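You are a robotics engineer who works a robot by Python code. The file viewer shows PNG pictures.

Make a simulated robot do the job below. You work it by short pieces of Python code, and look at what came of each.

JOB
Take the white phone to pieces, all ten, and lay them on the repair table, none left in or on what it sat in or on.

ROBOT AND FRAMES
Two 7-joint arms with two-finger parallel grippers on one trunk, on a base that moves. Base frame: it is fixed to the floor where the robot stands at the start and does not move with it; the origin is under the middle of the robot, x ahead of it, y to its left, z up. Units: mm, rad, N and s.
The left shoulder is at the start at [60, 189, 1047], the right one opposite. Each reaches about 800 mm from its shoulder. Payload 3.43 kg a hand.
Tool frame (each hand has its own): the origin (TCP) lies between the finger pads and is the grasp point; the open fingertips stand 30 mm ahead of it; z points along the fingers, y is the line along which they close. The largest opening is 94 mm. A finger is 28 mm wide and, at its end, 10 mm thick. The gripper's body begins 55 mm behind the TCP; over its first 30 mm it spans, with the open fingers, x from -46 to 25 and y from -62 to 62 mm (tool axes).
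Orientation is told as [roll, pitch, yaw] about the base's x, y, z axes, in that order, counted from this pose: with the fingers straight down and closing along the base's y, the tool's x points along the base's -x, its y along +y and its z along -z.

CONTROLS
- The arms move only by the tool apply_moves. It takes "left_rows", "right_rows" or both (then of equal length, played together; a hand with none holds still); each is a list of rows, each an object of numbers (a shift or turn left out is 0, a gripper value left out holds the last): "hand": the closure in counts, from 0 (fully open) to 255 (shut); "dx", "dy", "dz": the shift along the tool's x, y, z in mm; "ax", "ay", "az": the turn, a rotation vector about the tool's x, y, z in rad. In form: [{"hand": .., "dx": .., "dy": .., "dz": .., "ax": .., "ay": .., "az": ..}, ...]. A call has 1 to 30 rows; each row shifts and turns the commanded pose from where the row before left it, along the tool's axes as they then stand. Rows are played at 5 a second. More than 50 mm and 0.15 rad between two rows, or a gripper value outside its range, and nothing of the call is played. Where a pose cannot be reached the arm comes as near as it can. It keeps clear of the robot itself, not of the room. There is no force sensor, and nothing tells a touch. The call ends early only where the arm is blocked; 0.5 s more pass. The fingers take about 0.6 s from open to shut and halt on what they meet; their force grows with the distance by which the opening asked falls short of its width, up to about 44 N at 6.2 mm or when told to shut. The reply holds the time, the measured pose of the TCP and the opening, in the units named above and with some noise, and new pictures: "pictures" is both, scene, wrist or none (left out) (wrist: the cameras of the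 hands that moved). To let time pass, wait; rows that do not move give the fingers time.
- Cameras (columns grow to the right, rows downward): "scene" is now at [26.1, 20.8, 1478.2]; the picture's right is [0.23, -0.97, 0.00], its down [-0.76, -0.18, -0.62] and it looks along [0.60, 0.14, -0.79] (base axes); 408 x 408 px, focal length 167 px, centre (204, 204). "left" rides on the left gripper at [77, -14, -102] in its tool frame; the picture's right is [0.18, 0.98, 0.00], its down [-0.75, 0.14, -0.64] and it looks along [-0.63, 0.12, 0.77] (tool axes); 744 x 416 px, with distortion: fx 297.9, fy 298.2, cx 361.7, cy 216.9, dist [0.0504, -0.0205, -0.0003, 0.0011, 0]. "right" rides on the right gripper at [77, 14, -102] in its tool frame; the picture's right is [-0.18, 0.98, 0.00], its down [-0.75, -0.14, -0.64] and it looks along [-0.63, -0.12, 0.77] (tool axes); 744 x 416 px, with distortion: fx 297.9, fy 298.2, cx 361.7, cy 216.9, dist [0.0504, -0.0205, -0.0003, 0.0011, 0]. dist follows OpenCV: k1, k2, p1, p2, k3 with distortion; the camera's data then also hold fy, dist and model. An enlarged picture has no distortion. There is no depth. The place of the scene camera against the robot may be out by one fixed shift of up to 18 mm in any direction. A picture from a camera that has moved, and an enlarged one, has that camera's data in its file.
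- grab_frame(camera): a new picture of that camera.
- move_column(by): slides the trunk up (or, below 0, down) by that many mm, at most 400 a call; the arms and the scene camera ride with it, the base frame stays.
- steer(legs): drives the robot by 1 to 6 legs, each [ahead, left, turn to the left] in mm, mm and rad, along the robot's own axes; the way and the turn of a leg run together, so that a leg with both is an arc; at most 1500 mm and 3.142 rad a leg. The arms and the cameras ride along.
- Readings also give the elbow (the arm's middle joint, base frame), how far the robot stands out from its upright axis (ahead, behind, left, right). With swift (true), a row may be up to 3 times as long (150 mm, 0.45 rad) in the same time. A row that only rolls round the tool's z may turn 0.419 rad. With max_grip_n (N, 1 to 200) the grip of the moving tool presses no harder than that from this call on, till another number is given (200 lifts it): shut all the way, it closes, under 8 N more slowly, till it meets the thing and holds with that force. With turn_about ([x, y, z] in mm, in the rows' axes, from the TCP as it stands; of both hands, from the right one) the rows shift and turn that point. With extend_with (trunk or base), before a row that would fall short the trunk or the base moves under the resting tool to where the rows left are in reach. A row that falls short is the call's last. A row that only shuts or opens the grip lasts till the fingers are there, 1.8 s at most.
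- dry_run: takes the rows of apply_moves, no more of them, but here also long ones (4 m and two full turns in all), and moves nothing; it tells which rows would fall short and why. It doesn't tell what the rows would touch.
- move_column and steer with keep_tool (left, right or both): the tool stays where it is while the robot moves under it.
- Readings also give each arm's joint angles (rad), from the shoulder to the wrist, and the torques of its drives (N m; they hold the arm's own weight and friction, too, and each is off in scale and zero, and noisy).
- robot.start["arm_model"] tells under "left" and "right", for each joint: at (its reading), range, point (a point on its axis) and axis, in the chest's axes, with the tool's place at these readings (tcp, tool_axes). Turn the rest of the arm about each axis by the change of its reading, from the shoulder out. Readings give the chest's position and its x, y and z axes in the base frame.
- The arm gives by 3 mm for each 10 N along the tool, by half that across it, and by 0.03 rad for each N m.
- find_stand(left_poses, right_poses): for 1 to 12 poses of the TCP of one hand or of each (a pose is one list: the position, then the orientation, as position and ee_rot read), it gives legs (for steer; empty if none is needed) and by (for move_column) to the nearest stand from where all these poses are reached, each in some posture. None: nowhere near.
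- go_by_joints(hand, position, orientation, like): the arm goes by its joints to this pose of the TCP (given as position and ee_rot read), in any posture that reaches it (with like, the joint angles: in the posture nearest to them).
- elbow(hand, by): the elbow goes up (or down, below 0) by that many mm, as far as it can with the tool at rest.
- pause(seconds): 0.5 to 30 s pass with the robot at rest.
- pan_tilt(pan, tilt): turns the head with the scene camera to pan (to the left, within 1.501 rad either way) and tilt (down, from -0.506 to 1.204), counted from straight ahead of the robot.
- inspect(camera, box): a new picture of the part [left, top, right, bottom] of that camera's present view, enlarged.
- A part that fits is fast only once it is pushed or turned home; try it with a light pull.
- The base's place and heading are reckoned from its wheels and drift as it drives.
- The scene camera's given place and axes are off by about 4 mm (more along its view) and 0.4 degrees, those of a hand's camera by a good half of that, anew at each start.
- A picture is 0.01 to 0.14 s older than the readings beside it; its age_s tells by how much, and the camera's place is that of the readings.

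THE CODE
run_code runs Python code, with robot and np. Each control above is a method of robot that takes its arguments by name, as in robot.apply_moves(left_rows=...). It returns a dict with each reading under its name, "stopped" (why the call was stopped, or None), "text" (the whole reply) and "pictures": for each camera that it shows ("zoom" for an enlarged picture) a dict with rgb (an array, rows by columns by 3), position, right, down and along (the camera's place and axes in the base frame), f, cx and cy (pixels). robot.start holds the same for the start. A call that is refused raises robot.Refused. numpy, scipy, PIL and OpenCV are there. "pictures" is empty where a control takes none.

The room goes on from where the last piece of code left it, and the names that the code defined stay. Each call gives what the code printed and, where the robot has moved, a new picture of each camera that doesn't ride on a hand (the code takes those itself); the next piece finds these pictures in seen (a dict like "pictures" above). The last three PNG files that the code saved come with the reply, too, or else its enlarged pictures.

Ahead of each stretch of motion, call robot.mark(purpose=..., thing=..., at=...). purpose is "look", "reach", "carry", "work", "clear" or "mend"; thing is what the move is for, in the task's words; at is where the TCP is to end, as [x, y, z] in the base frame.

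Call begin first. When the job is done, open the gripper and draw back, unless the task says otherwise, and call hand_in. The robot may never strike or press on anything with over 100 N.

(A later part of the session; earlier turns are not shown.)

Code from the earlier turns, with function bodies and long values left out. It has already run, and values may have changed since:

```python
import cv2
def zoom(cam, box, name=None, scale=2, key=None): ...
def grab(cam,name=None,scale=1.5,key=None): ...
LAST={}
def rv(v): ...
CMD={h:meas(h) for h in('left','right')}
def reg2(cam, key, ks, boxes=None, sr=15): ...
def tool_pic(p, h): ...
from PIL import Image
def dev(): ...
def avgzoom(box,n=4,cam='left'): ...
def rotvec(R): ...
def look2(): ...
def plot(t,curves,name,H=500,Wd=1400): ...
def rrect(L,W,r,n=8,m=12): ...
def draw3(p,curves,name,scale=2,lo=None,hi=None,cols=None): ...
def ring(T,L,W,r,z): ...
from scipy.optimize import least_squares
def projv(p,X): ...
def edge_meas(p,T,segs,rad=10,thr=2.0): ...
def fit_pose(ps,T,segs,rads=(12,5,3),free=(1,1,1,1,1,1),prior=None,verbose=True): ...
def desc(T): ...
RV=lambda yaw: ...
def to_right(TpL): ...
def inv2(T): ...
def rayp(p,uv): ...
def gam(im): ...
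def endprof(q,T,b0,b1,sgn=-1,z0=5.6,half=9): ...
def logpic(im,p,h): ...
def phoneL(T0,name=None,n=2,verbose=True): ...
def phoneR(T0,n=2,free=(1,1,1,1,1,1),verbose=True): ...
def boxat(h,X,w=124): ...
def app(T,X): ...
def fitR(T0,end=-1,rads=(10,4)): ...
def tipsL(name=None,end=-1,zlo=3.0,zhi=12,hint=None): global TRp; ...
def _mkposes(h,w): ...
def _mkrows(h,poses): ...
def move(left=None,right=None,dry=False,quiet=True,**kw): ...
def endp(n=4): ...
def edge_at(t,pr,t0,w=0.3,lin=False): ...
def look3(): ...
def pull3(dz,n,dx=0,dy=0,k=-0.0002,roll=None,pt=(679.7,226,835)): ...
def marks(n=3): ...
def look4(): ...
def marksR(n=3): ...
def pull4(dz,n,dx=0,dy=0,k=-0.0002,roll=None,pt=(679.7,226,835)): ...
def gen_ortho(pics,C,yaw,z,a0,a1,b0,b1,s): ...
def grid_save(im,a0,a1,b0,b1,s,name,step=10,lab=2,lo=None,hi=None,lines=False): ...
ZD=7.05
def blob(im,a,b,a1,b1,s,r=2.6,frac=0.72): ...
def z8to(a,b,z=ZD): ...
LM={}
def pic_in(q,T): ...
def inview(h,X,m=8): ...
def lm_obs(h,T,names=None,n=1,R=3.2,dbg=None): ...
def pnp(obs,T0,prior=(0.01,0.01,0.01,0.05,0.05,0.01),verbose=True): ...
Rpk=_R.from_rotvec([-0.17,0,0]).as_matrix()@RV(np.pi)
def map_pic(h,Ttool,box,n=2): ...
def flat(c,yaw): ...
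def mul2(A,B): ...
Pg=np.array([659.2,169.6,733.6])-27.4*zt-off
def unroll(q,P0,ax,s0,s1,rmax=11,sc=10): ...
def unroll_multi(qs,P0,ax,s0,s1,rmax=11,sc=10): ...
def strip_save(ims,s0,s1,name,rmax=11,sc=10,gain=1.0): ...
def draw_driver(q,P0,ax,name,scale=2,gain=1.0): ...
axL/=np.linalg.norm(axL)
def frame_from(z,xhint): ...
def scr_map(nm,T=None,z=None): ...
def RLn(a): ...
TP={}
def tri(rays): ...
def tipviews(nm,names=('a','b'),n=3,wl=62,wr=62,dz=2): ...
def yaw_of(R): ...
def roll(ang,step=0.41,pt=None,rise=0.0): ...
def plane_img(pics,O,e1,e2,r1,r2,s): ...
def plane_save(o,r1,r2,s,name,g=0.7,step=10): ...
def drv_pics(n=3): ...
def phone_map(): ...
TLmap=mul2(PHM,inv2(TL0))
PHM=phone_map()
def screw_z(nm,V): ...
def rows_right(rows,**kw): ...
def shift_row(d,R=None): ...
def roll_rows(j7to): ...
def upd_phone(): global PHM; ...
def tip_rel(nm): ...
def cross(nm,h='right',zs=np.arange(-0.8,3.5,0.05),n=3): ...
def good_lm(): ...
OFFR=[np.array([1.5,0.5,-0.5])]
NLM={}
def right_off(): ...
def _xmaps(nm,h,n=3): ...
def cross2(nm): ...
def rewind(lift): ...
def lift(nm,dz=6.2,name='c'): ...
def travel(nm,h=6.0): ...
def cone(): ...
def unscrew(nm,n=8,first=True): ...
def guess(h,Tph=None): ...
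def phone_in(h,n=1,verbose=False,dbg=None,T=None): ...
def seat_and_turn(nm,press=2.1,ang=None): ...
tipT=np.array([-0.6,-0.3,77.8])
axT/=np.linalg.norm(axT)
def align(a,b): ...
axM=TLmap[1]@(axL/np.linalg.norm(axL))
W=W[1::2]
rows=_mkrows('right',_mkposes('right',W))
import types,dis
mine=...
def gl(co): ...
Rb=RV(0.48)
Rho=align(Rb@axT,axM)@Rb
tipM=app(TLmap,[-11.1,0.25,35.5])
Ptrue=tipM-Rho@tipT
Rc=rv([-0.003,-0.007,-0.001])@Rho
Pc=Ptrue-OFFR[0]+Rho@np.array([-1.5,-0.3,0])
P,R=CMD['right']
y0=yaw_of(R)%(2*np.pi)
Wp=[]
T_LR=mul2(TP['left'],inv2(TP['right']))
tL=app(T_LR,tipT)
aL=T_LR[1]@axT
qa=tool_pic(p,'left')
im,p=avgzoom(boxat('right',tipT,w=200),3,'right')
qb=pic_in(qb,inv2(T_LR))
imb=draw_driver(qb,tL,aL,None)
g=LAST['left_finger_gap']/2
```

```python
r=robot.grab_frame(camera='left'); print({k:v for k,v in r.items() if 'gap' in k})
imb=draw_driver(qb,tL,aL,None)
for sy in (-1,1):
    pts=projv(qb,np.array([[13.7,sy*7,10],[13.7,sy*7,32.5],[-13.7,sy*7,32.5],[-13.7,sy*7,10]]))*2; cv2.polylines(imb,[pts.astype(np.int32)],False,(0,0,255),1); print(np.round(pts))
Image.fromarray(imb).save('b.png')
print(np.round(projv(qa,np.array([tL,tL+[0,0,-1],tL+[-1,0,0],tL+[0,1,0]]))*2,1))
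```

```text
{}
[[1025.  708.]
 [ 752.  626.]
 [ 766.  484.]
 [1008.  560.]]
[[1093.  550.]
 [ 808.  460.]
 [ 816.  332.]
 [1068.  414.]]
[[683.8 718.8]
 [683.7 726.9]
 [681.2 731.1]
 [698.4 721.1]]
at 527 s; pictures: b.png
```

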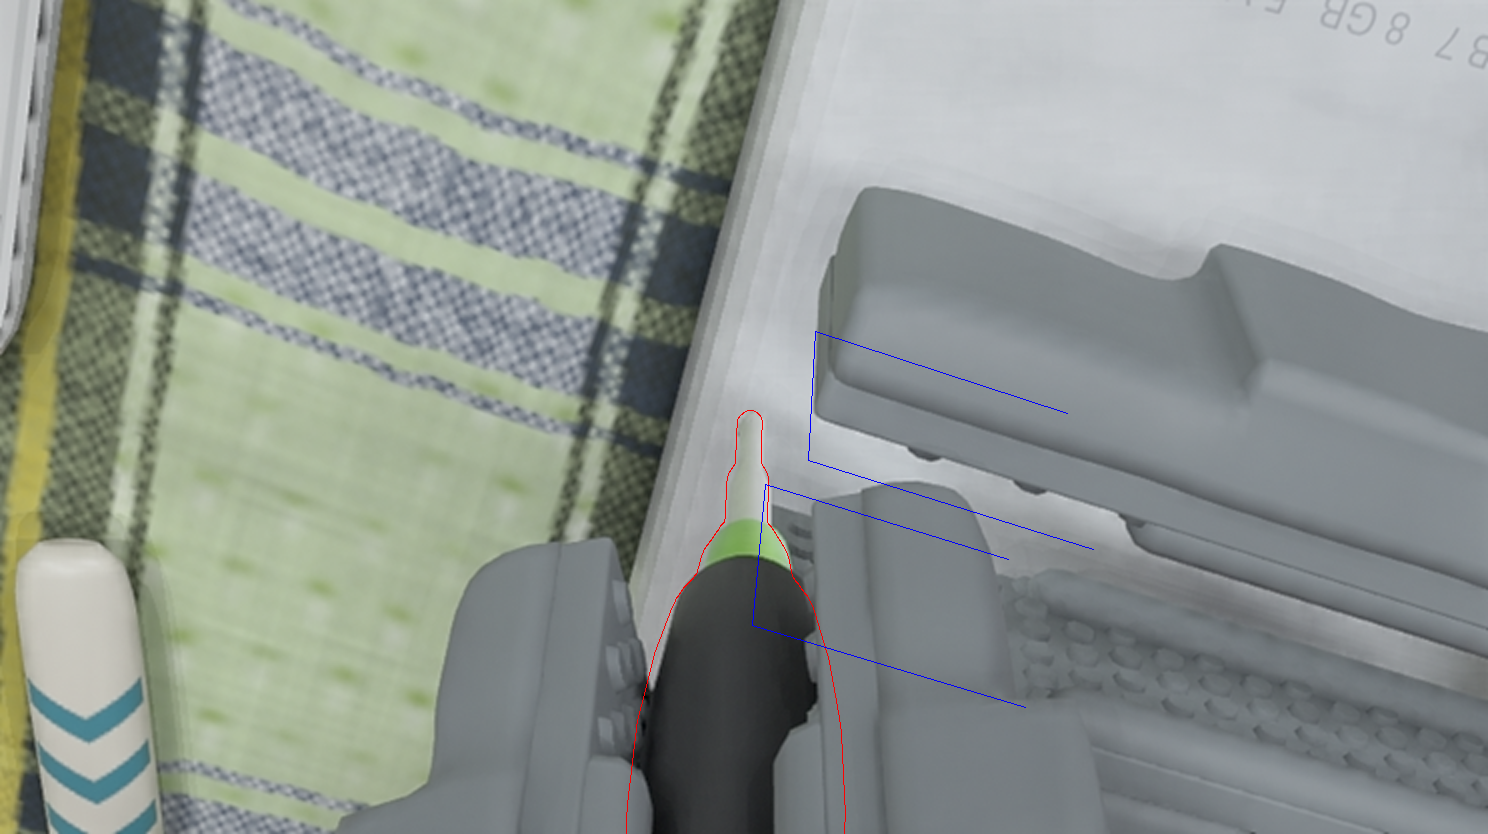

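```python
d=TLmap[1]@np.array([0.9,0.8,-5.3]); print(d)
robot.mark(purpose='carry',thing='screwdriver into the left hand',at=[float(v) for v in CMD['right'][0]+d])
r=move(right=[dict(d=d,n=2)],left=[dict(gap=9,n=2)])
print(LAST['left_finger_gap'])
phone_in('right'); T_LR=mul2(TP['left'],inv2(TP['right'])); tL=app(T_LR,tipT)+[-1.05,-0.3,-0.65]; aL=T_LR[1]@axT; print('tip in left',np.round(tL,2),np.round(aL,3),NLM)
im,p=avgzoom(boxat('left',np.array([tL-[5,0,0],tL+45*aL]),w=124),3,'left'); qa=tool_pic(p,'left'); qa['rgb']=im; _=draw_driver(qa,tL,aL,'a')
im,p=avgzoom(boxat('right',tipT,w=160),3,'right'); Image.fromarray(np.clip(im,0,255).astype(np.uint8)).resize((1116,626),Image.BICUBIC).save('b.png')
```

```text
[-0.801  4.968  2.053]
10.1
tip in left [-11.25  -0.45  29.69] [ 0.999  0.    -0.033] {'right': 3, 'left': 5}
at 528 s; pictures: scene, a.png, b.png
```

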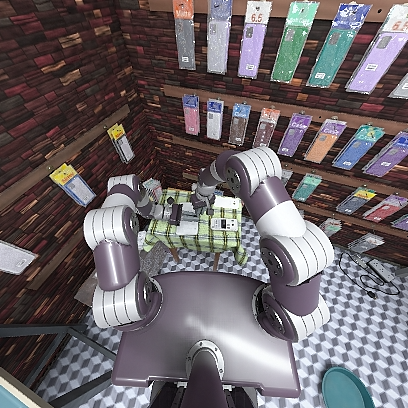

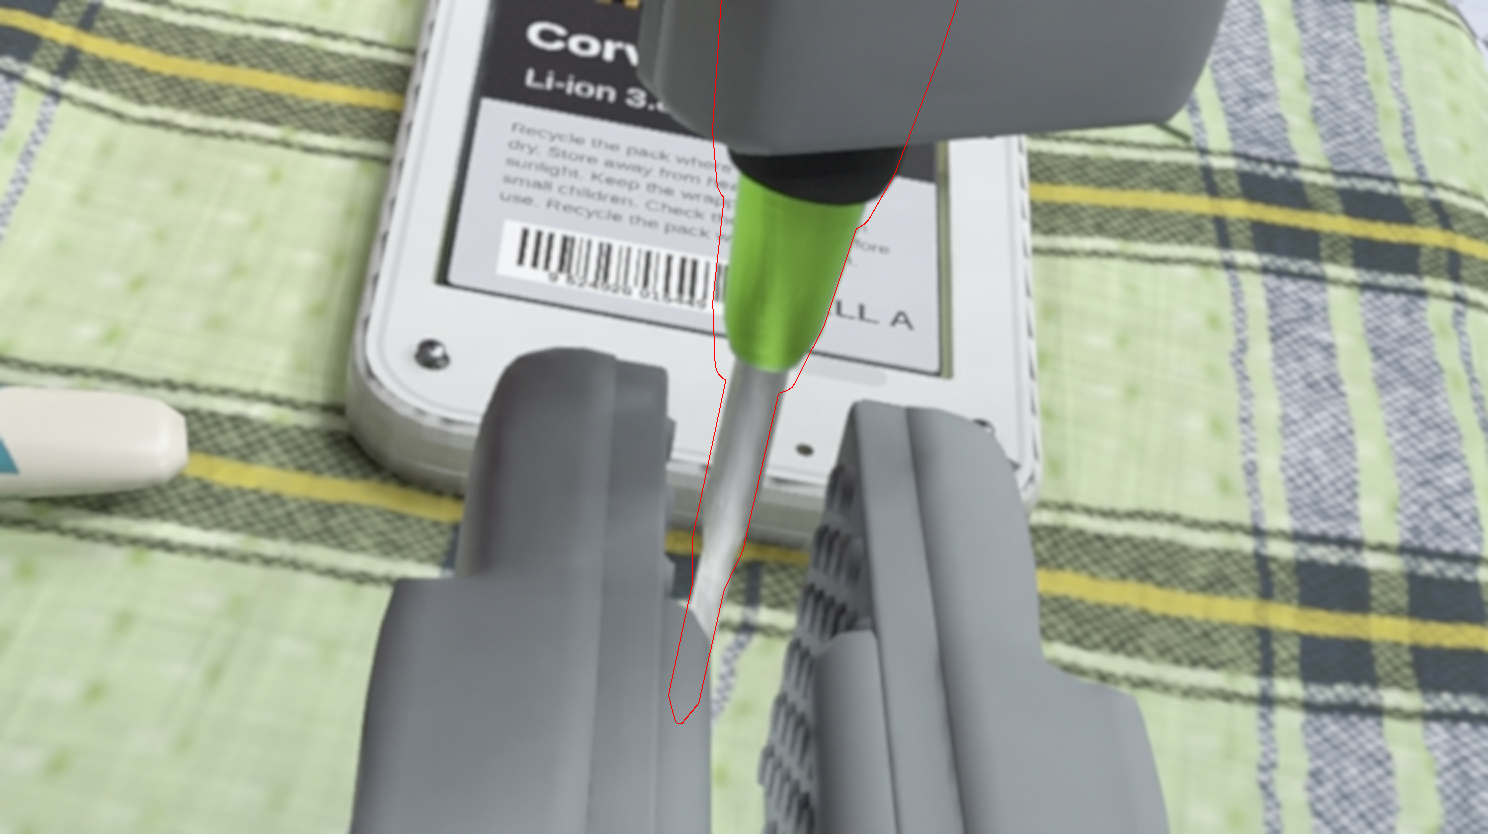

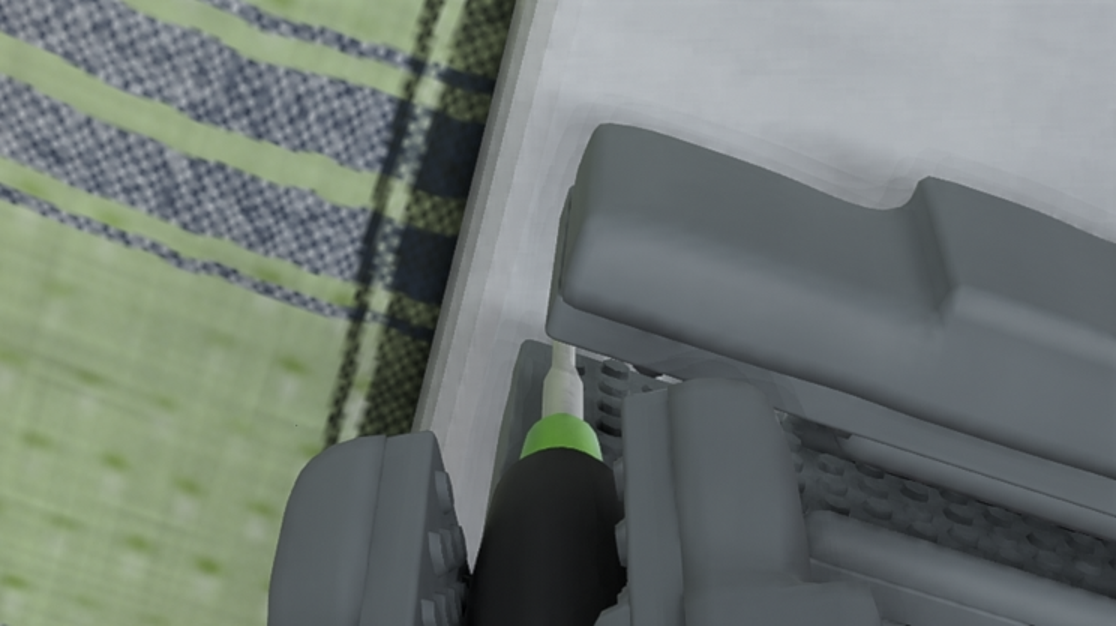

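```python
qb2=tool_pic(p,'right')
def res(v):
    T=(T_LR[0]+v[:3],T_LR[1]); qq=pic_in(qb2,inv2(T)); g=v[3]
    r1=projv(qq,np.array([13.7,g,32.5]))*1.5-[547,334]; r2=projv(qq,np.array([-13.7,-g,32.5]))*1.5-[522,339]
    c=app(T,tipT+26*axT); r3=projv(qa,c+[0,0,-2.2])*2-[762,371]
    return np.r_[r1,r2,r3,(g-5.7)*3]
so=least_squares(res,[0,0,0,5.7]); print(np.round(so.x,2),np.round(so.fun,1),'tip',np.round(app(T_LR,tipT)+so.x[:3],2))
tL=app(T_LR,tipT)+so.x[:3]; _=draw_driver(qa,tL,aL,'a')
```

```text
[ 0.26 -0.55 -0.51  6.  ] [-4.1  3.2 -0.7  4.8 -5.5 -3.6  0.9] tip [-9.94 -0.7  29.82]
at 528 s; pictures: a.png
```

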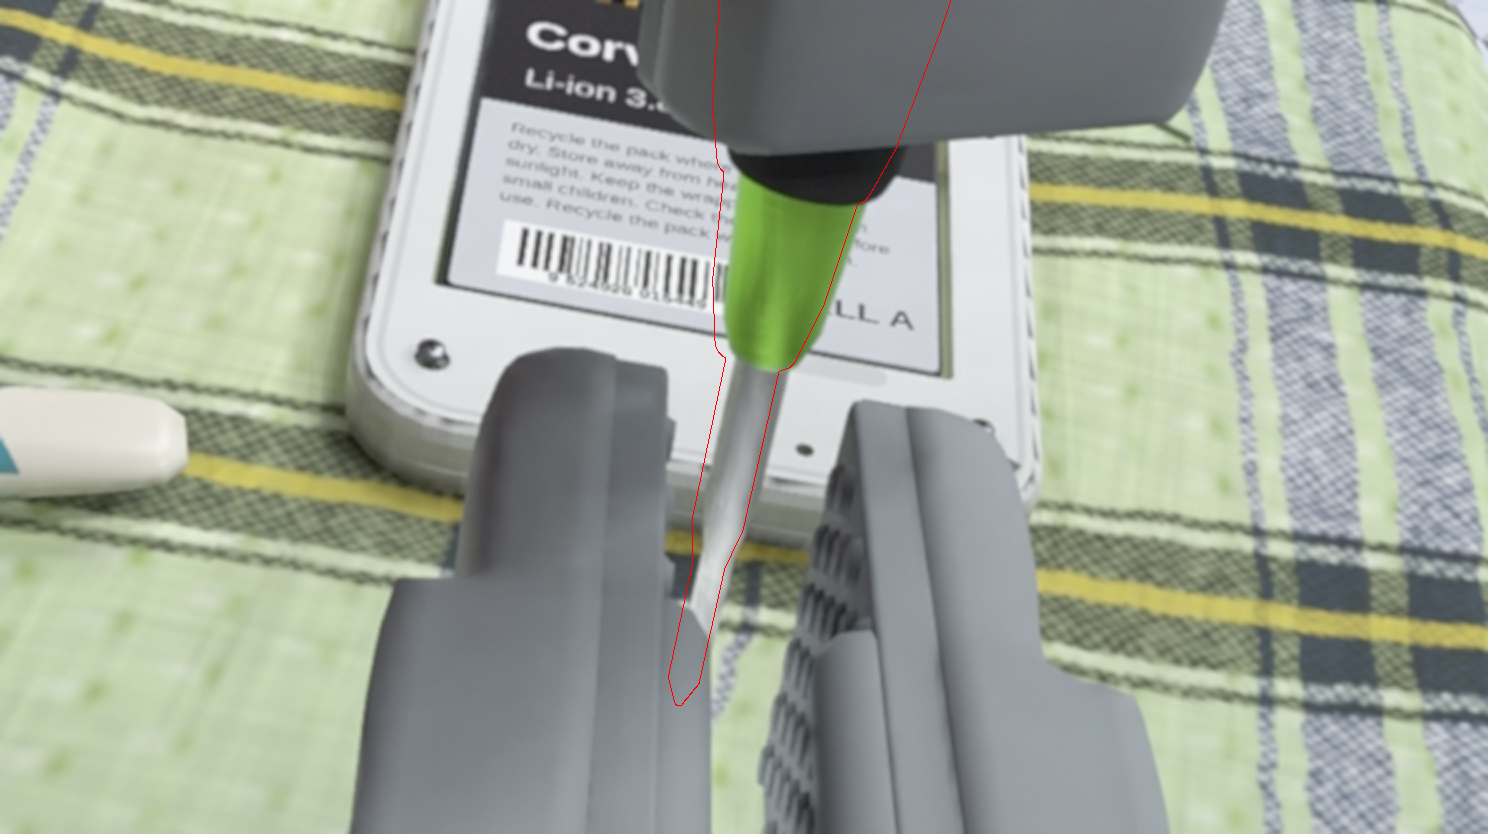

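```python
robot.mark(purpose='reach',thing='screwdriver shaft with the left hand',at=[float(v) for v in CMD['left'][0]])
r=move(left=[dict(gap=0,n=3)],max_grip_n=30); print(LAST['left_finger_gap'])
if 1.0<LAST['left_finger_gap']<3:
    P,R=CMD['right']
    robot.mark(purpose='clear',thing='screwdriver',at=[float(v) for v in P+R@np.array([0,0,-10.])])
    r=move(right=[dict(gap=30,n=2),dict(p=P+R@np.array([1,0,-10.]),n=1)]); print(LAST['right_finger_gap'],LAST['left_finger_gap'])
    im,p=avgzoom(boxat('left',np.array([tL-[5,0,0],tL+60*aL]),w=124),3,'left'); qa=tool_pic(p,'left'); qa['rgb']=im; _=draw_driver(qa,tL+[0,0.6,0],aL,'a')
    pr=grab('right','b',1.5)
```

```text
1.7
29.4 1.7
at 531 s; pictures: scene, a.png, b.png
```

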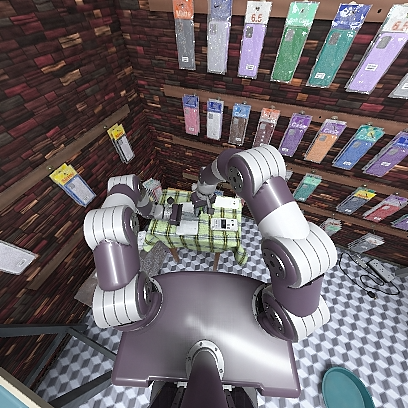

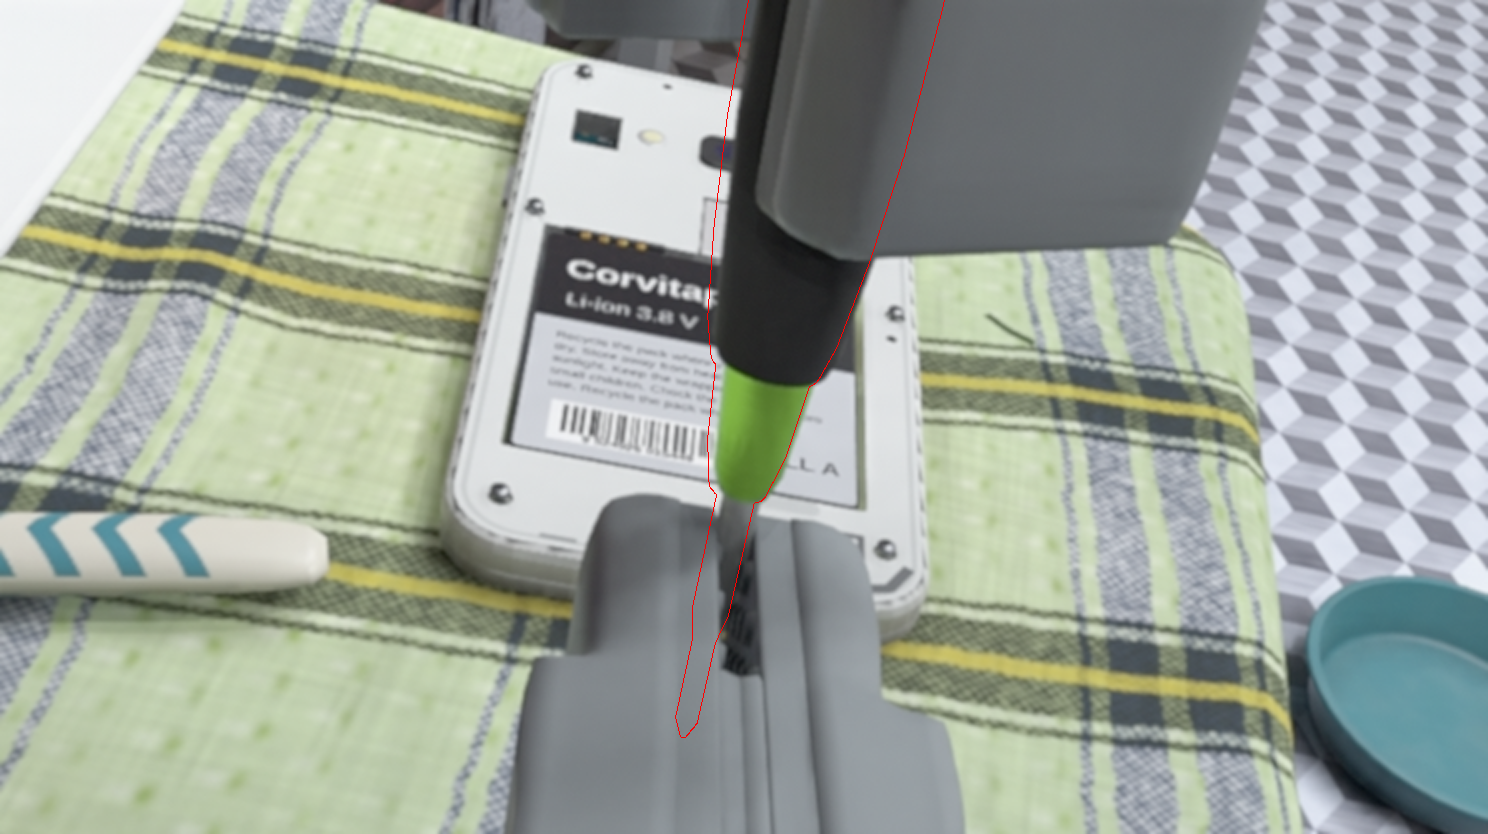

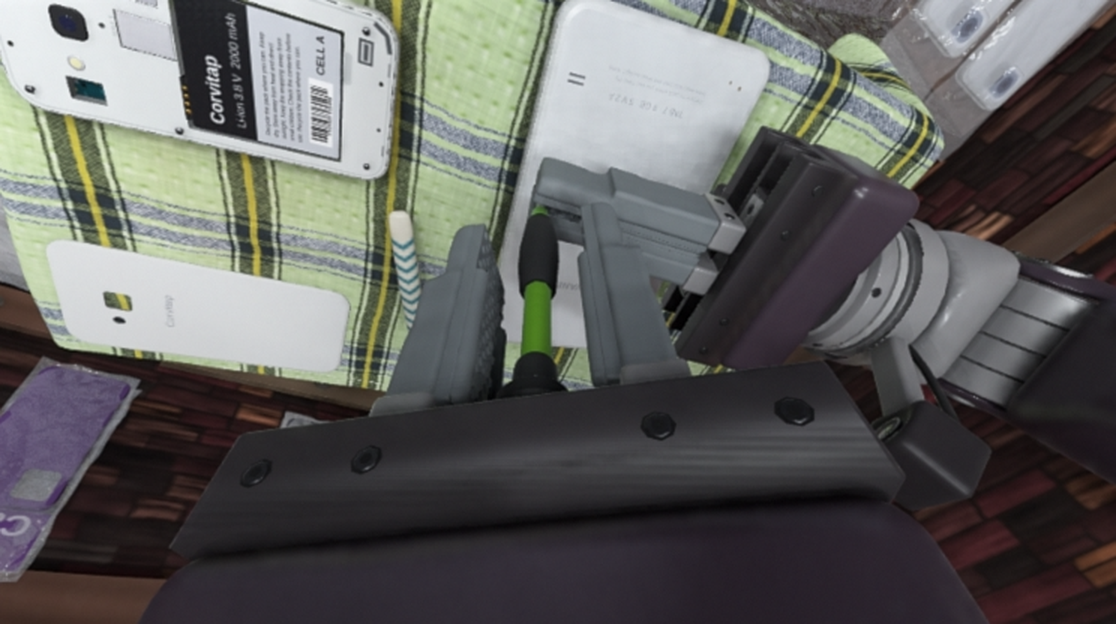

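```python
PtL2=np.array([-9.9,0,29.8])
def grip_pose(nm,hgt,xs=5.0,yaw=None):
    yaw=rotvec(PHM[1])[2] if yaw is None else yaw; R=RV(yaw); S_=scr_map(nm)
    return S_+[0,0,32.5+hgt]-R@np.array([xs+1.4,0.3,0])-OFFR[0],R
P,R=CMD['right']; Ph1,Rh1=grip_pose('s_tr',8); print(np.round(Ph1,1))
Rw=[dict(p=P+R@np.array([42,0,-2.]),n=2),dict(p=[630,85,850],R=RV(0.1),n=3),dict(p=[631,25,822],R=RV(-0.7),n=6,gap=9),dict(p=Ph1,R=Rh1,n=7)]
Lw=[dict(n=6),dict(p=[659,182,792],R=rv(rotvec(Rpk@CMD['left'][1].T)*0.72)@CMD['left'][1],n=10),dict(p=Pg+[0,0,9],R=Rpk,n=4)]
pl_=_mkposes('left',Lw); pr_=_mkposes('right',Rw); print(len(pl_),len(pr_))
def hand_pts(P,R,g=10,drv=None):
    pts=[[x,y*s,z] for s in(-1,1) for x,y,z in [(14,g/2+10,32.5),(-14,g/2+10,32.5),(14,g/2+16,-45),(-14,g/2+16,-45),(25,62,-55),(-46,62,-55),(25,62,-90),(-46,62,-90),(25,0,-55),(-46,0,-55),(100,35,-95),(100,35,-135),(60,35,-85),(45,0,-130),(-45,0,-130),(0,45,-130),(45,0,-180),(-45,0,-180),(0,45,-180)]]
    if drv is not None: pts+=[list(drv+s*axL) for s in (0,40,70,100,132)]
    return np.array(pts,float)@R.T+P
for i in range(max(len(pl_),len(pr_))):
    a=hand_pts(*pl_[min(i,len(pl_)-1)][:2],2,PtL2); b=hand_pts(*pr_[min(i,len(pr_)-1)][:2],20)
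    print(i,int(np.linalg.norm(a[:,None]-b[None],axis=2).min()),'Lminz',int(a[:,2].min()),'Lminy',int(a[:,1].min()),'Rmaxy',int(b[:,1].max()),np.round(a[-1]),end=' | ')
_=move(left=Lw,right=Rw,dry=True)
```

```text
[631.6  -3.5 776.6]
20 19
0 23 Lminz 757 Lminy 163 Rmaxy 231 [665. 163. 904.] | 1 13 Lminz 757 Lminy 163 Rmaxy 221 [665. 163. 904.] | 2 19 Lminz 757 Lminy 163 Rmaxy 205 [665. 163. 904.] | 3 28 Lminz 757 Lminy 163 Rmaxy 187 [665. 163. 904.] | 4 9 Lminz 757 Lminy 163 Rmaxy 170 [665. 163. 904.] | 5 13 Lminz 757 Lminy 163 Rmaxy 151 [665. 163. 904.] | 6 17 Lminz 757 Lminy 153 Rmaxy 137 [678. 153. 900.] | 7 26 Lminz 758 Lminy 144 Rmaxy 130 [692. 145. 894.] | 8 39 Lminz 760 Lminy 137 Rmaxy 121 [705. 138. 887.] | 9 54 Lminz 760 Lminy 132 Rmaxy 118 [718. 133. 879.] | 10 72 Lminz 758 Lminy 129 Rmaxy 118 [730. 129. 869.] | 11 93 Lminz 757 Lminy 127 Rmaxy 116 [741. 127. 859.] | 12 81 Lminz 755 Lminy 127 Rmaxy 118 [751. 127. 848.] | 13 65 Lminz 755 Lminy 128 Rmaxy 118 [760. 129. 836.] | 14 52 Lminz 754 Lminy 131 Rmaxy 117 [768. 132. 824.] | 15 42 Lminz 755 Lminy 136 Rmaxy 114 [773. 137. 812.] | 16 38 Lminz 749 Lminy 139 Rmaxy 110 [778. 143. 794.] | 17 38 Lminz 744 Lminy 132 Rmaxy 103 [780. 151. 777.] | 18 40 Lminz 740 Lminy 126 Rmaxy 97 [781. 160. 761.] | 19 33 Lminz 736 Lminy 122 Rmaxy 97 [780. 170. 745.] | every row is in reach
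at 531 s; pictures: scene
```

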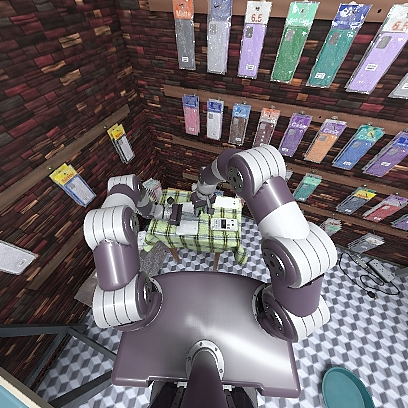

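```python
Rw=[dict(p=P+R@np.array([42,0,-3.]),n=2),dict(p=[628,70,872],R=RV(0.1),n=3),dict(p=[630,15,830],R=RV(-0.7),n=6,gap=9),dict(p=Ph1,R=Rh1,n=7)]
Lw=[dict(n=6),dict(p=[659,184,794],R=rv(rotvec(Rpk@CMD['left'][1].T)*0.72)@CMD['left'][1],n=10),dict(p=Pg+[0,0,9],R=Rpk,n=4)]
pl_=_mkposes('left',Lw); pr_=_mkposes('right',Rw)
def boxdist(pt,P,R):
    t=R.T@(pt-P); return np.linalg.norm(np.maximum(0,np.maximum(np.array([-46,-62,-130])-t,t-np.array([25,62,-53]))))
print([int(boxdist(hand_pts(*pl_[min(i,len(pl_)-1)][:2],2,PtL2)[-1],*pr_[min(i,len(pr_)-1)][:2])) for i in range(20)])
r=move(left=Lw,right=Rw,dry=True)
if 'every row' in r['text']:
    robot.mark(purpose='carry',thing='screwdriver back to its place (right hand goes to the first loose screw)',at=[float(v) for v in Pg+[0,0,9]])
    r=move(left=Lw,right=Rw,max_grip_n=30); print(dev(),LAST['left_finger_gap'],LAST['right_finger_gap'],np.round(LAST['left_joint angles'],2))
    pl=grab('left','a',1.5); pr=grab('right','b',1.5)
```

```text
[7, 8, 14, 19, 21, 34, 37, 43, 54, 68, 83, 99, 109, 117, 125, 134, 147, 162, 178, 191]
every row is in reach
{'left': array([-1.22,  0.09, -0.65]), 'right': array([ 0.18, -0.56,  1.12])} 1.7 9.0 [-0.3   0.97 -0.12  2.02 -2.52 -0.28 -0.3 ]
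at 536 s; pictures: scene, a.png, b.png
```

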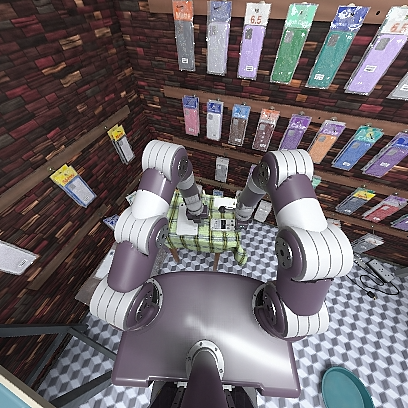

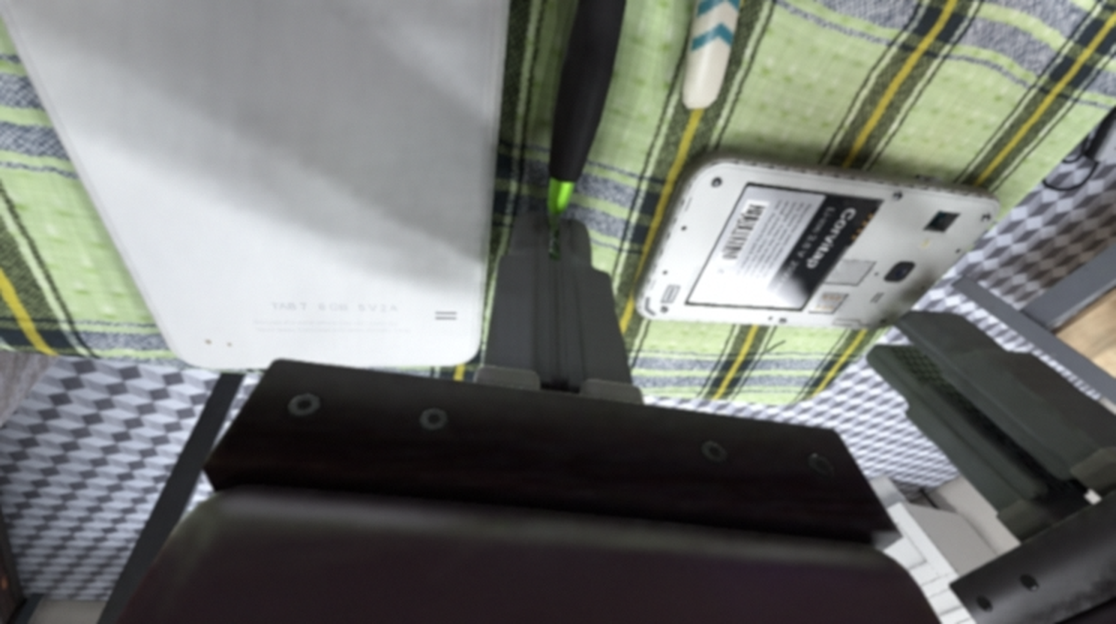

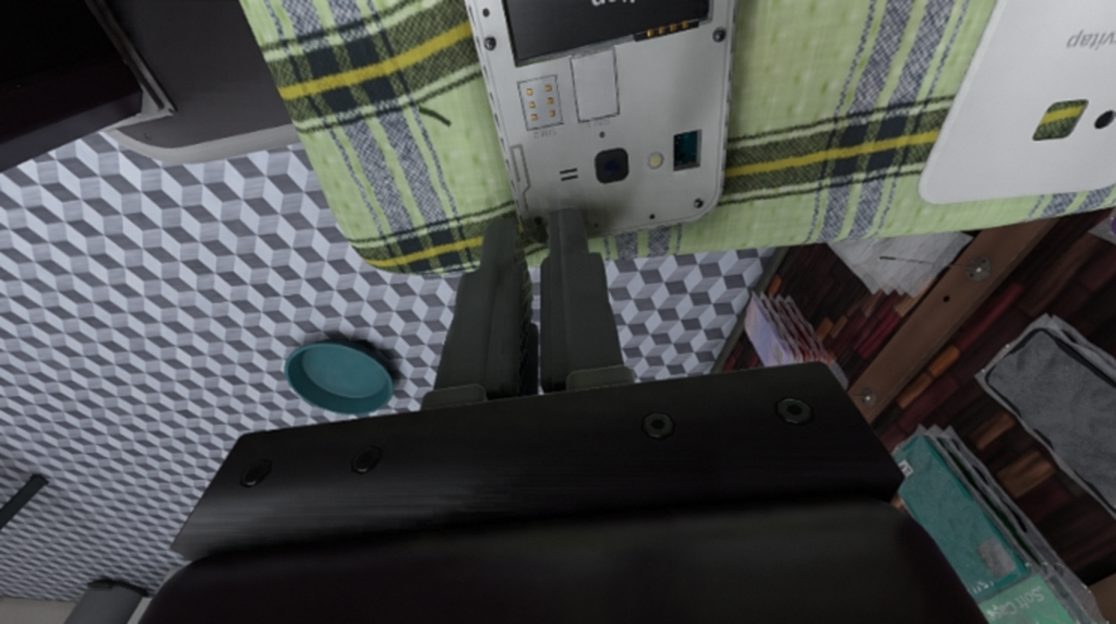

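```python
Tl=reg2('left','l9',['r3','r4','r2','l3','l5','l7'])
print(np.round(Tl[0],2),np.round(CMD['left'][0],2),np.round(rotvec(Tl[1]@CMD['left'][1].T),4))
print('tip',np.round(app(Tl,PtL2),1),'cap',np.round(app(Tl,PtL2+127*axL),1),'finger corners',[np.round(app(Tl,[x,y,32.5])[2],1) for x in(-14,14) for y in (-10.85,10.85)])
Tg_=mul2(inv2(Tl),PHM); phone_in('left',T=Tg_,verbose=True); Tp=mul2(Tl,TP['left']); print(np.round(Tp[0],2),np.round(rotvec(Tp[1]),4),np.round(PHM[0],2),np.round(rotvec(PHM[1]),4))
im,p=avgzoom([250,0,500,200],2,'left'); qa=tool_pic(p,'left'); qa['rgb']=im; _=draw_driver(qa,PtL2,axL,'a')
```

```text
l9 n 239 med 0.06 d [3.5195, 0.5832, -0.0312, -0.0004, -0.0011, -0.0019]
[659.16 174.76 769.47] [657.52 174.01 770.25] [ 0.003  0.004 -0.002]
tip [649.1 169.8 740.1] cap [776.1 170.3 743.6] finger corners [np.float64(735.7), np.float64(739.3), np.float64(735.6), np.float64(739.2)]
pnp {'h1': 0.1, 'h2': 0.3, 'h3': 0.6, 'h4': 0.2, 'h5': 0.1, 'h6': 0.2}
[660.65  58.49 729.48] [-0.    -0.005 -1.587] [660.65  57.98 728.83] [ 0.    -0.006 -1.587]
at 536 s; pictures: a.png
```

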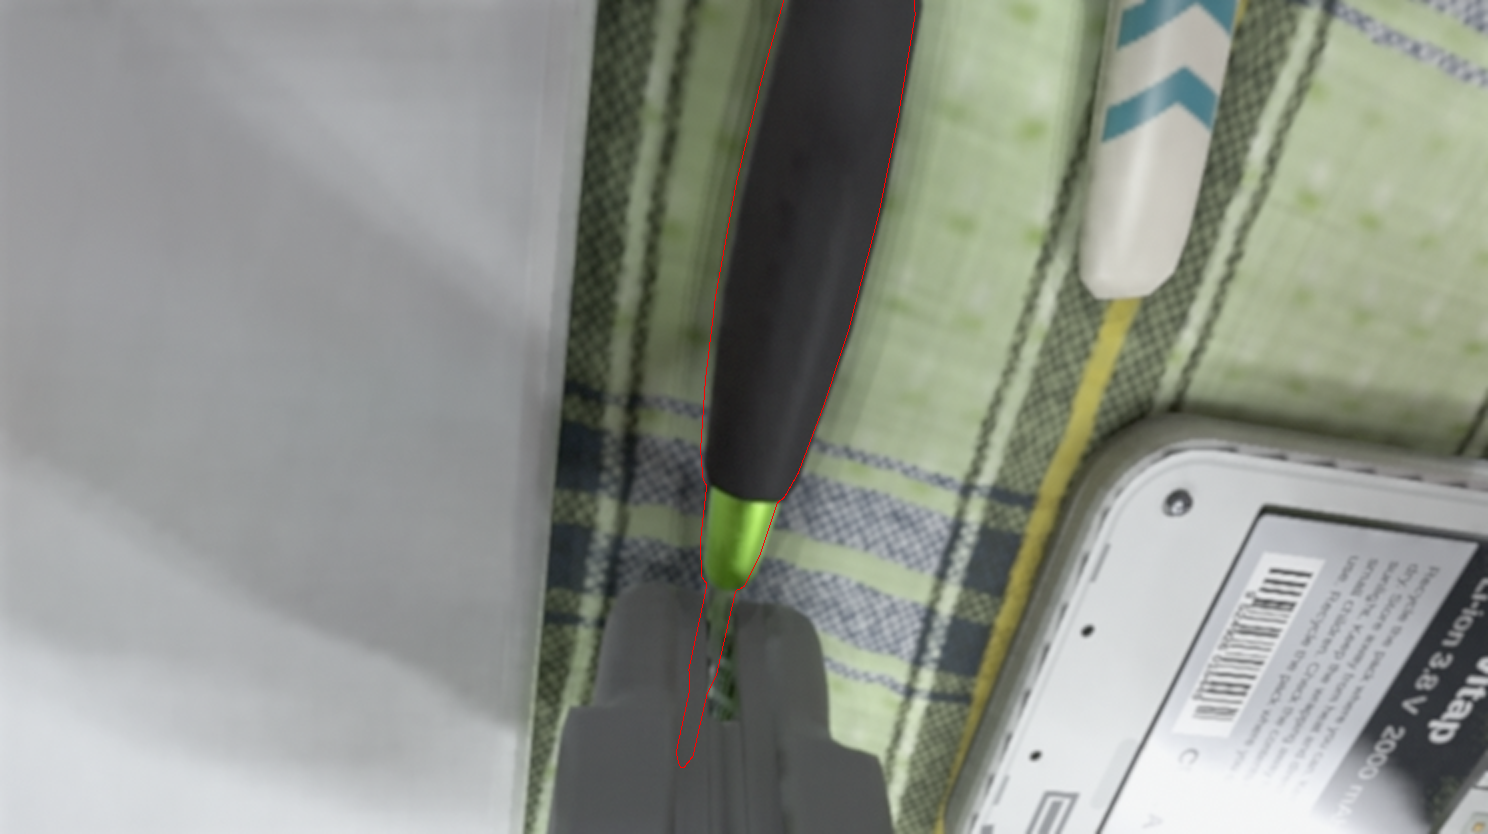

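```python
Pd=CMD['left'][0]+[-0.5,0.2,-5.4]
robot.mark(purpose='carry',thing='screwdriver to its place',at=[float(v) for v in Pd])
r=move(left=[dict(p=Pd,n=2),dict(n=1),dict(gap=8,n=3)]); print(dev(),LAST['left_finger_gap'])
im,p=avgzoom([250,0,500,200],2,'left'); qa=tool_pic(p,'left'); qa['rgb']=im; _=draw_driver(qa,PtL2,axL,'c')
robot.mark(purpose='clear',thing='screwdriver',at=[665,215,790])
Lw=[dict(d=[0,2,16],n=2),dict(p=[660,192,797],R=rv(rotvec(RLn(0.22)@Rpk.T)*0.3)@Rpk,n=4),dict(p=[665,215,790],R=RLn(0.22),n=10,gap=94)]
r=move(left=Lw,dry=True)
if 'every row' in r['text']:
    r=move(left=Lw); print(dev(),LAST['left_finger_gap'],np.round(LAST['left_joint angles'],2))
    pl=grab('left','a',1.5); z=zoom('scene',[150,170,260,250],'b',2)
```

```text
{'left': array([-0.32, -0.71,  0.05]), 'right': array([ 0.18, -0.56,  1.12])} 7.3
every row is in reach
{'left': array([ 0. , -0.9, -1.8]), 'right': array([-0.12, -0.06,  1.32])} 93.4 [ 0.25  1.09  0.46  1.42 -1.84 -1.4  -2.97]
at 542 s; pictures: scene, c.png, a.png, b.png
```

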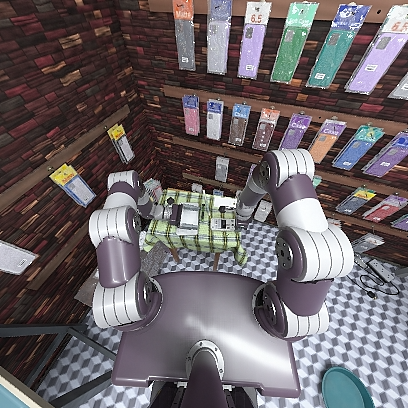

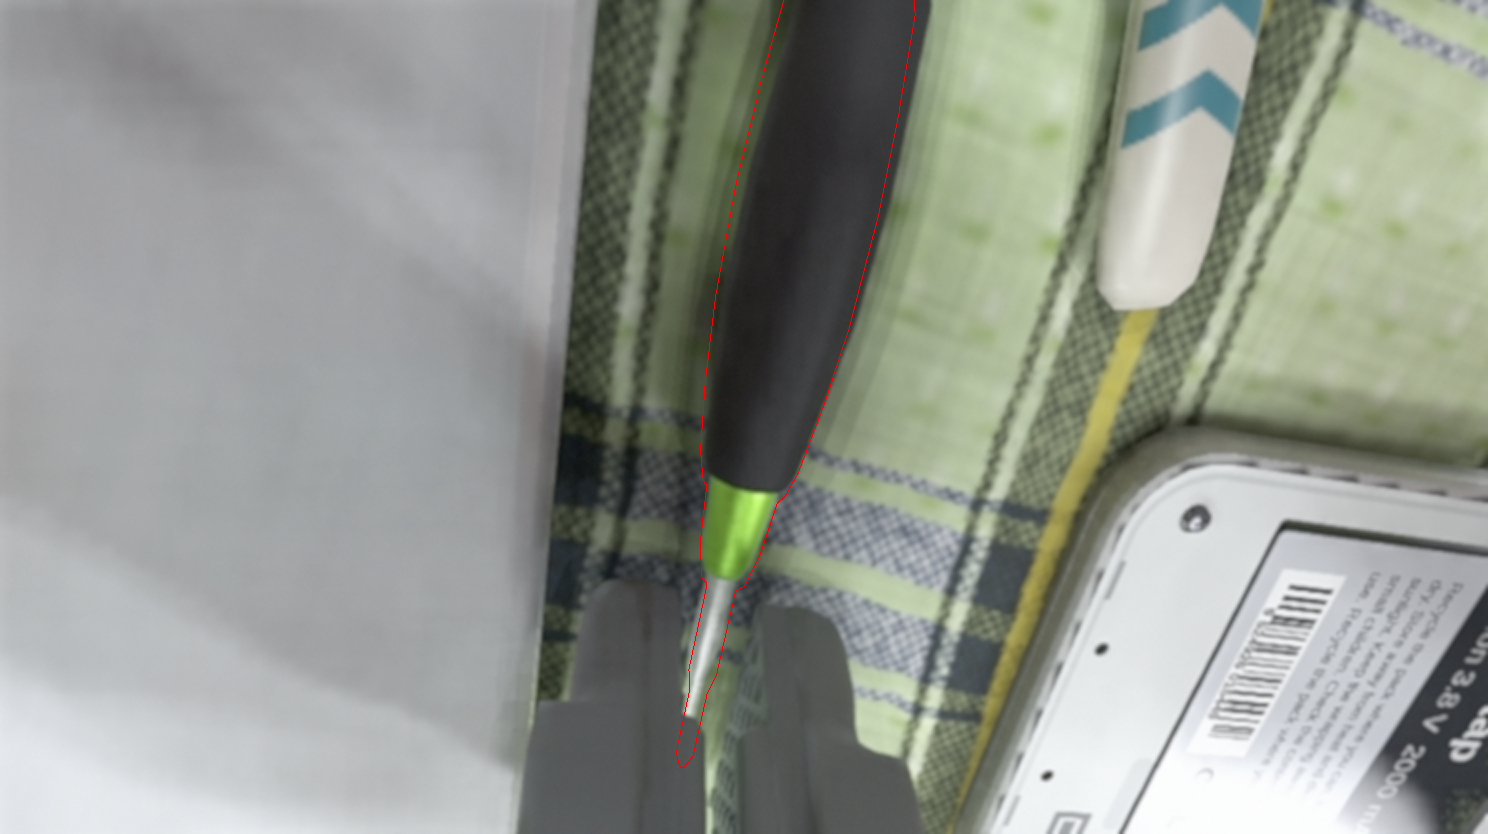

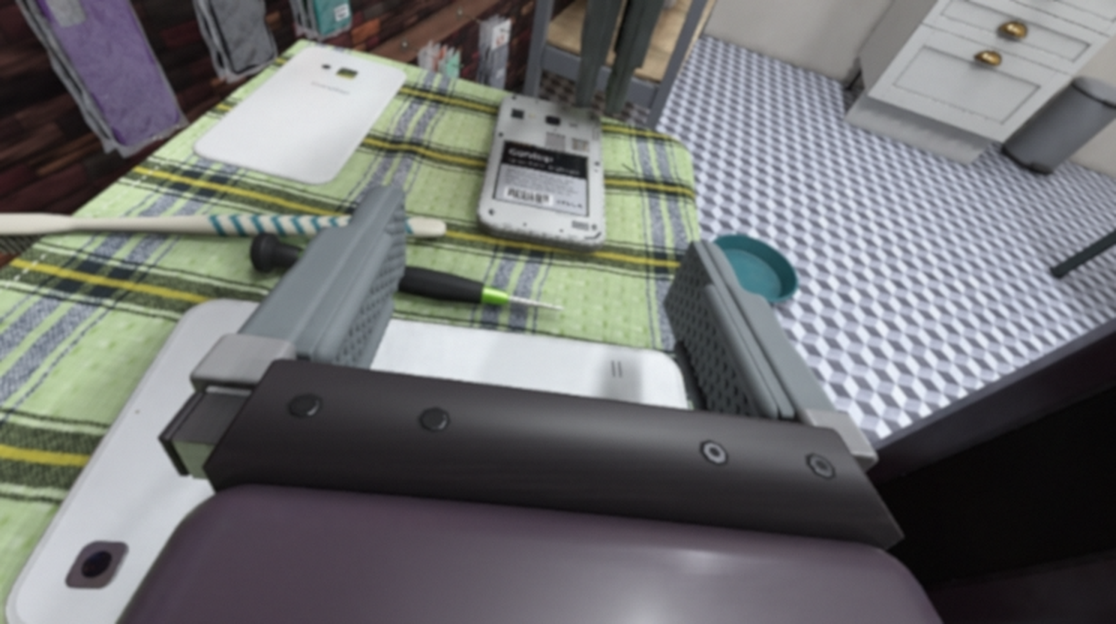

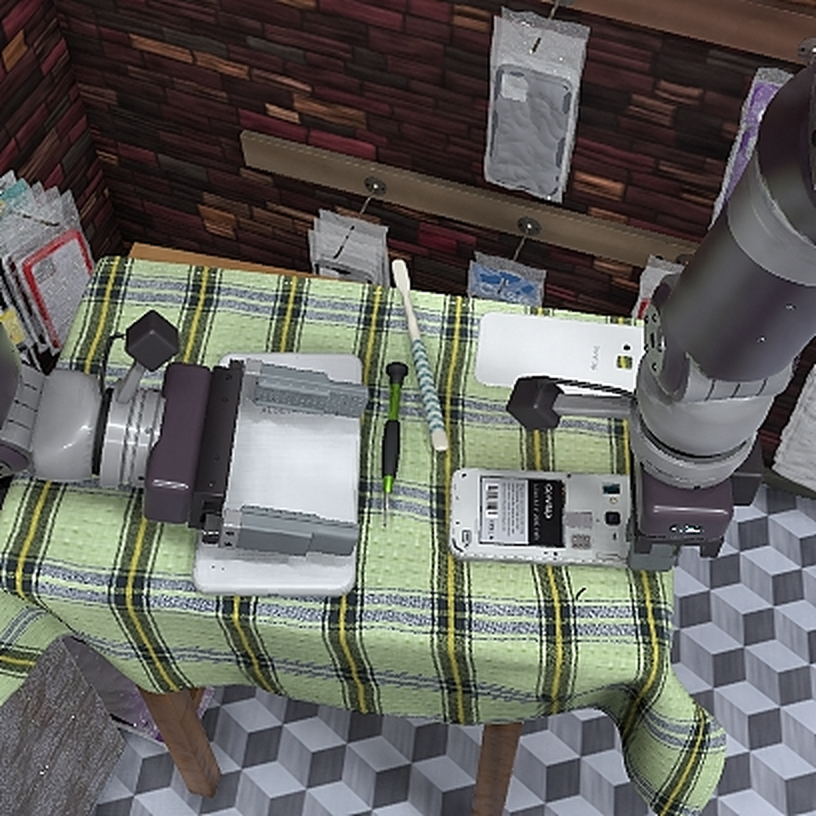

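```python
PHM=Tp
phone_in('left',T=mul2(inv2(TLmap),PHM),verbose=True); TLmap=mul2(PHM,inv2(TP['left'])); print(np.round(TLmap[0],2))
OFFR[0]=np.array([0.6,-0.2,0.5]); phone_in('right',verbose=True); print(right_off(),NLM)
def finger_overlay(q,T,g,name,scale=1.5,gam_=0.55,extra=None):
    # q: picture in the phone frame, T: phone in the right tool frame
    im=cv2.resize(np.clip(255*(np.clip(q['rgb'],0,255)/255)**gam_,0,255).astype(np.uint8),None,fx=scale,fy=scale,interpolation=cv2.INTER_CUBIC); I=inv2(T)
    for sy in (-1,1):
        X=np.array([[13.7,sy*g/2,22],[13.7,sy*g/2,32.5],[-13.7,sy*g/2,32.5],[-13.7,sy*g/2,22]])+[-1.4,-0.3,0]
        pts=projv(q,X@I[1].T+I[0])*scale; cv2.polylines(im,[(pts*8).astype(np.int32)],False,(255,0,0),1,cv2.LINE_AA,3)
    if extra is not None:
        for X in extra: cv2.circle(im,tuple((projv(q,X)*scale).astype(int)),2,(0,255,255),-1)
    Image.fromarray(im).save(name+'.png')
def pickviews(nm,wl=62,wr=110,dz=3,n=3):
    Vv=tipviews(nm,names=(None,None),wl=wl,wr=wr,dz=dz,n=n); g=LAST['right_finger_gap']
    for h,name in (('left','a'),('right','b')): finger_overlay(Vv[h],TP['right'],g+1.4,name,extra=[np.r_[LM[nm],ZD+1.5]])
    s=app(TP['right'],np.r_[LM[nm],ZD])-[-1.4,-0.3,32.5]; print(nm,'hole from the fingertips centre',np.round(s,2),'gap',g,NLM); return Vv
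Vv=pickviews('s_tr')
```

```text
pnp {'h1': 0.2, 'h2': 0.1, 'h3': 0.4, 'h4': 0.1, 'h5': 0.1, 'h6': 0.1}
[666.09 216.43 787.91]
pnp {'h1': 0.6, 'h2': 0.5, 'h3': 2.3, 'h4': 0.3}
(array([-0.02 , -1.655,  0.656]), array([ 0.016,  0.007, -0.003])) {'right': 4, 'left': 6}
s_tr hole from the fingertips centre [7.12 1.19 8.21] gap 9.0 {'right': 4, 'left': 6}
at 542 s; pictures: a.png, b.png
```

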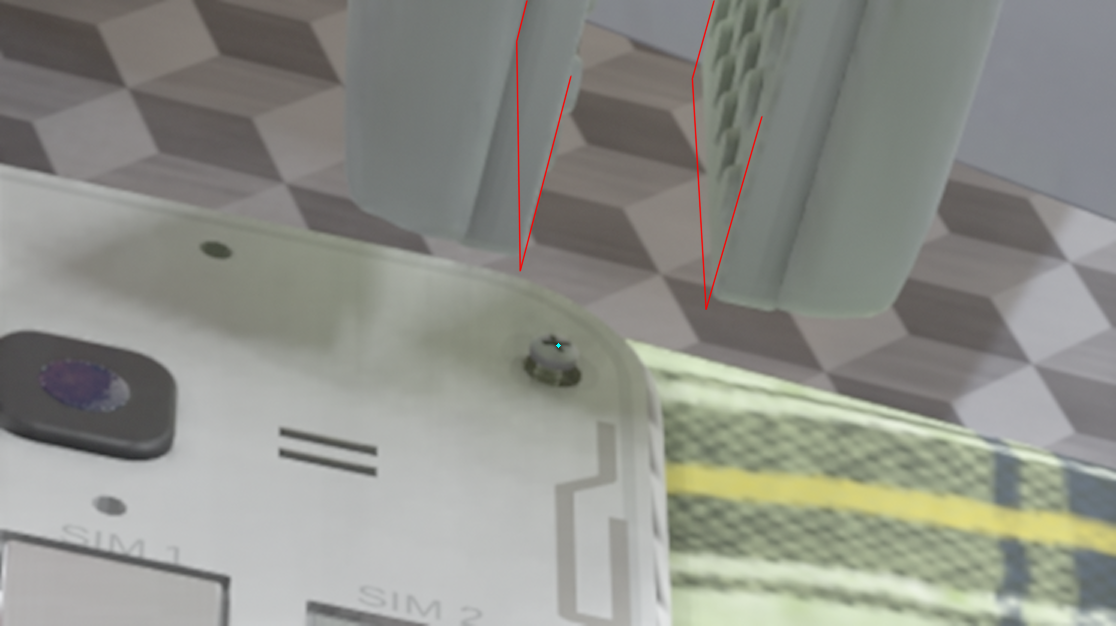

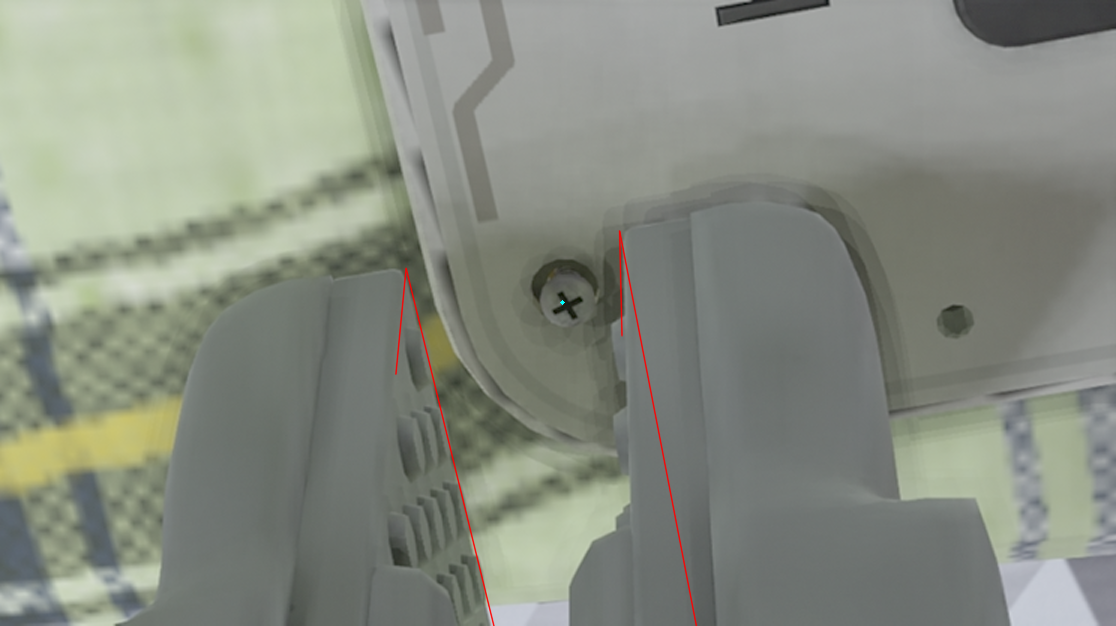

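```python
R=CMD['right'][1]; d=R@np.array([0.0,1.5,9.2])
robot.mark(purpose='reach',thing='screw (near top)',at=[float(v) for v in CMD['right'][0]+d])
r=move(right=[dict(d=R@np.array([0,1.5,5]),n=1),dict(d=R@np.array([0,0,4.2]),n=1)]); print(dev())
GOODX=['h3']
def good_lm(): return [k for k in LM if (k[0]=='h' or k in EMPTY) and k not in GOODX]
EMPTY=[]
upd_phone(); phone_in('right',verbose=True); Vv=pickviews('s_tr',wl=45,wr=90,dz=1)
```

```text
{'left': array([-0.1, -0.9, -1.8]), 'right': array([0.18, 0.46, 0.02])}
pnp {'h1': 0.0, 'h4': 0.0}
s_tr hole from the fingertips centre [ 6.64 -0.73 -0.67] gap 9.0 {'right': 2, 'left': 5}
at 542 s; pictures: scene, a.png, b.png
```

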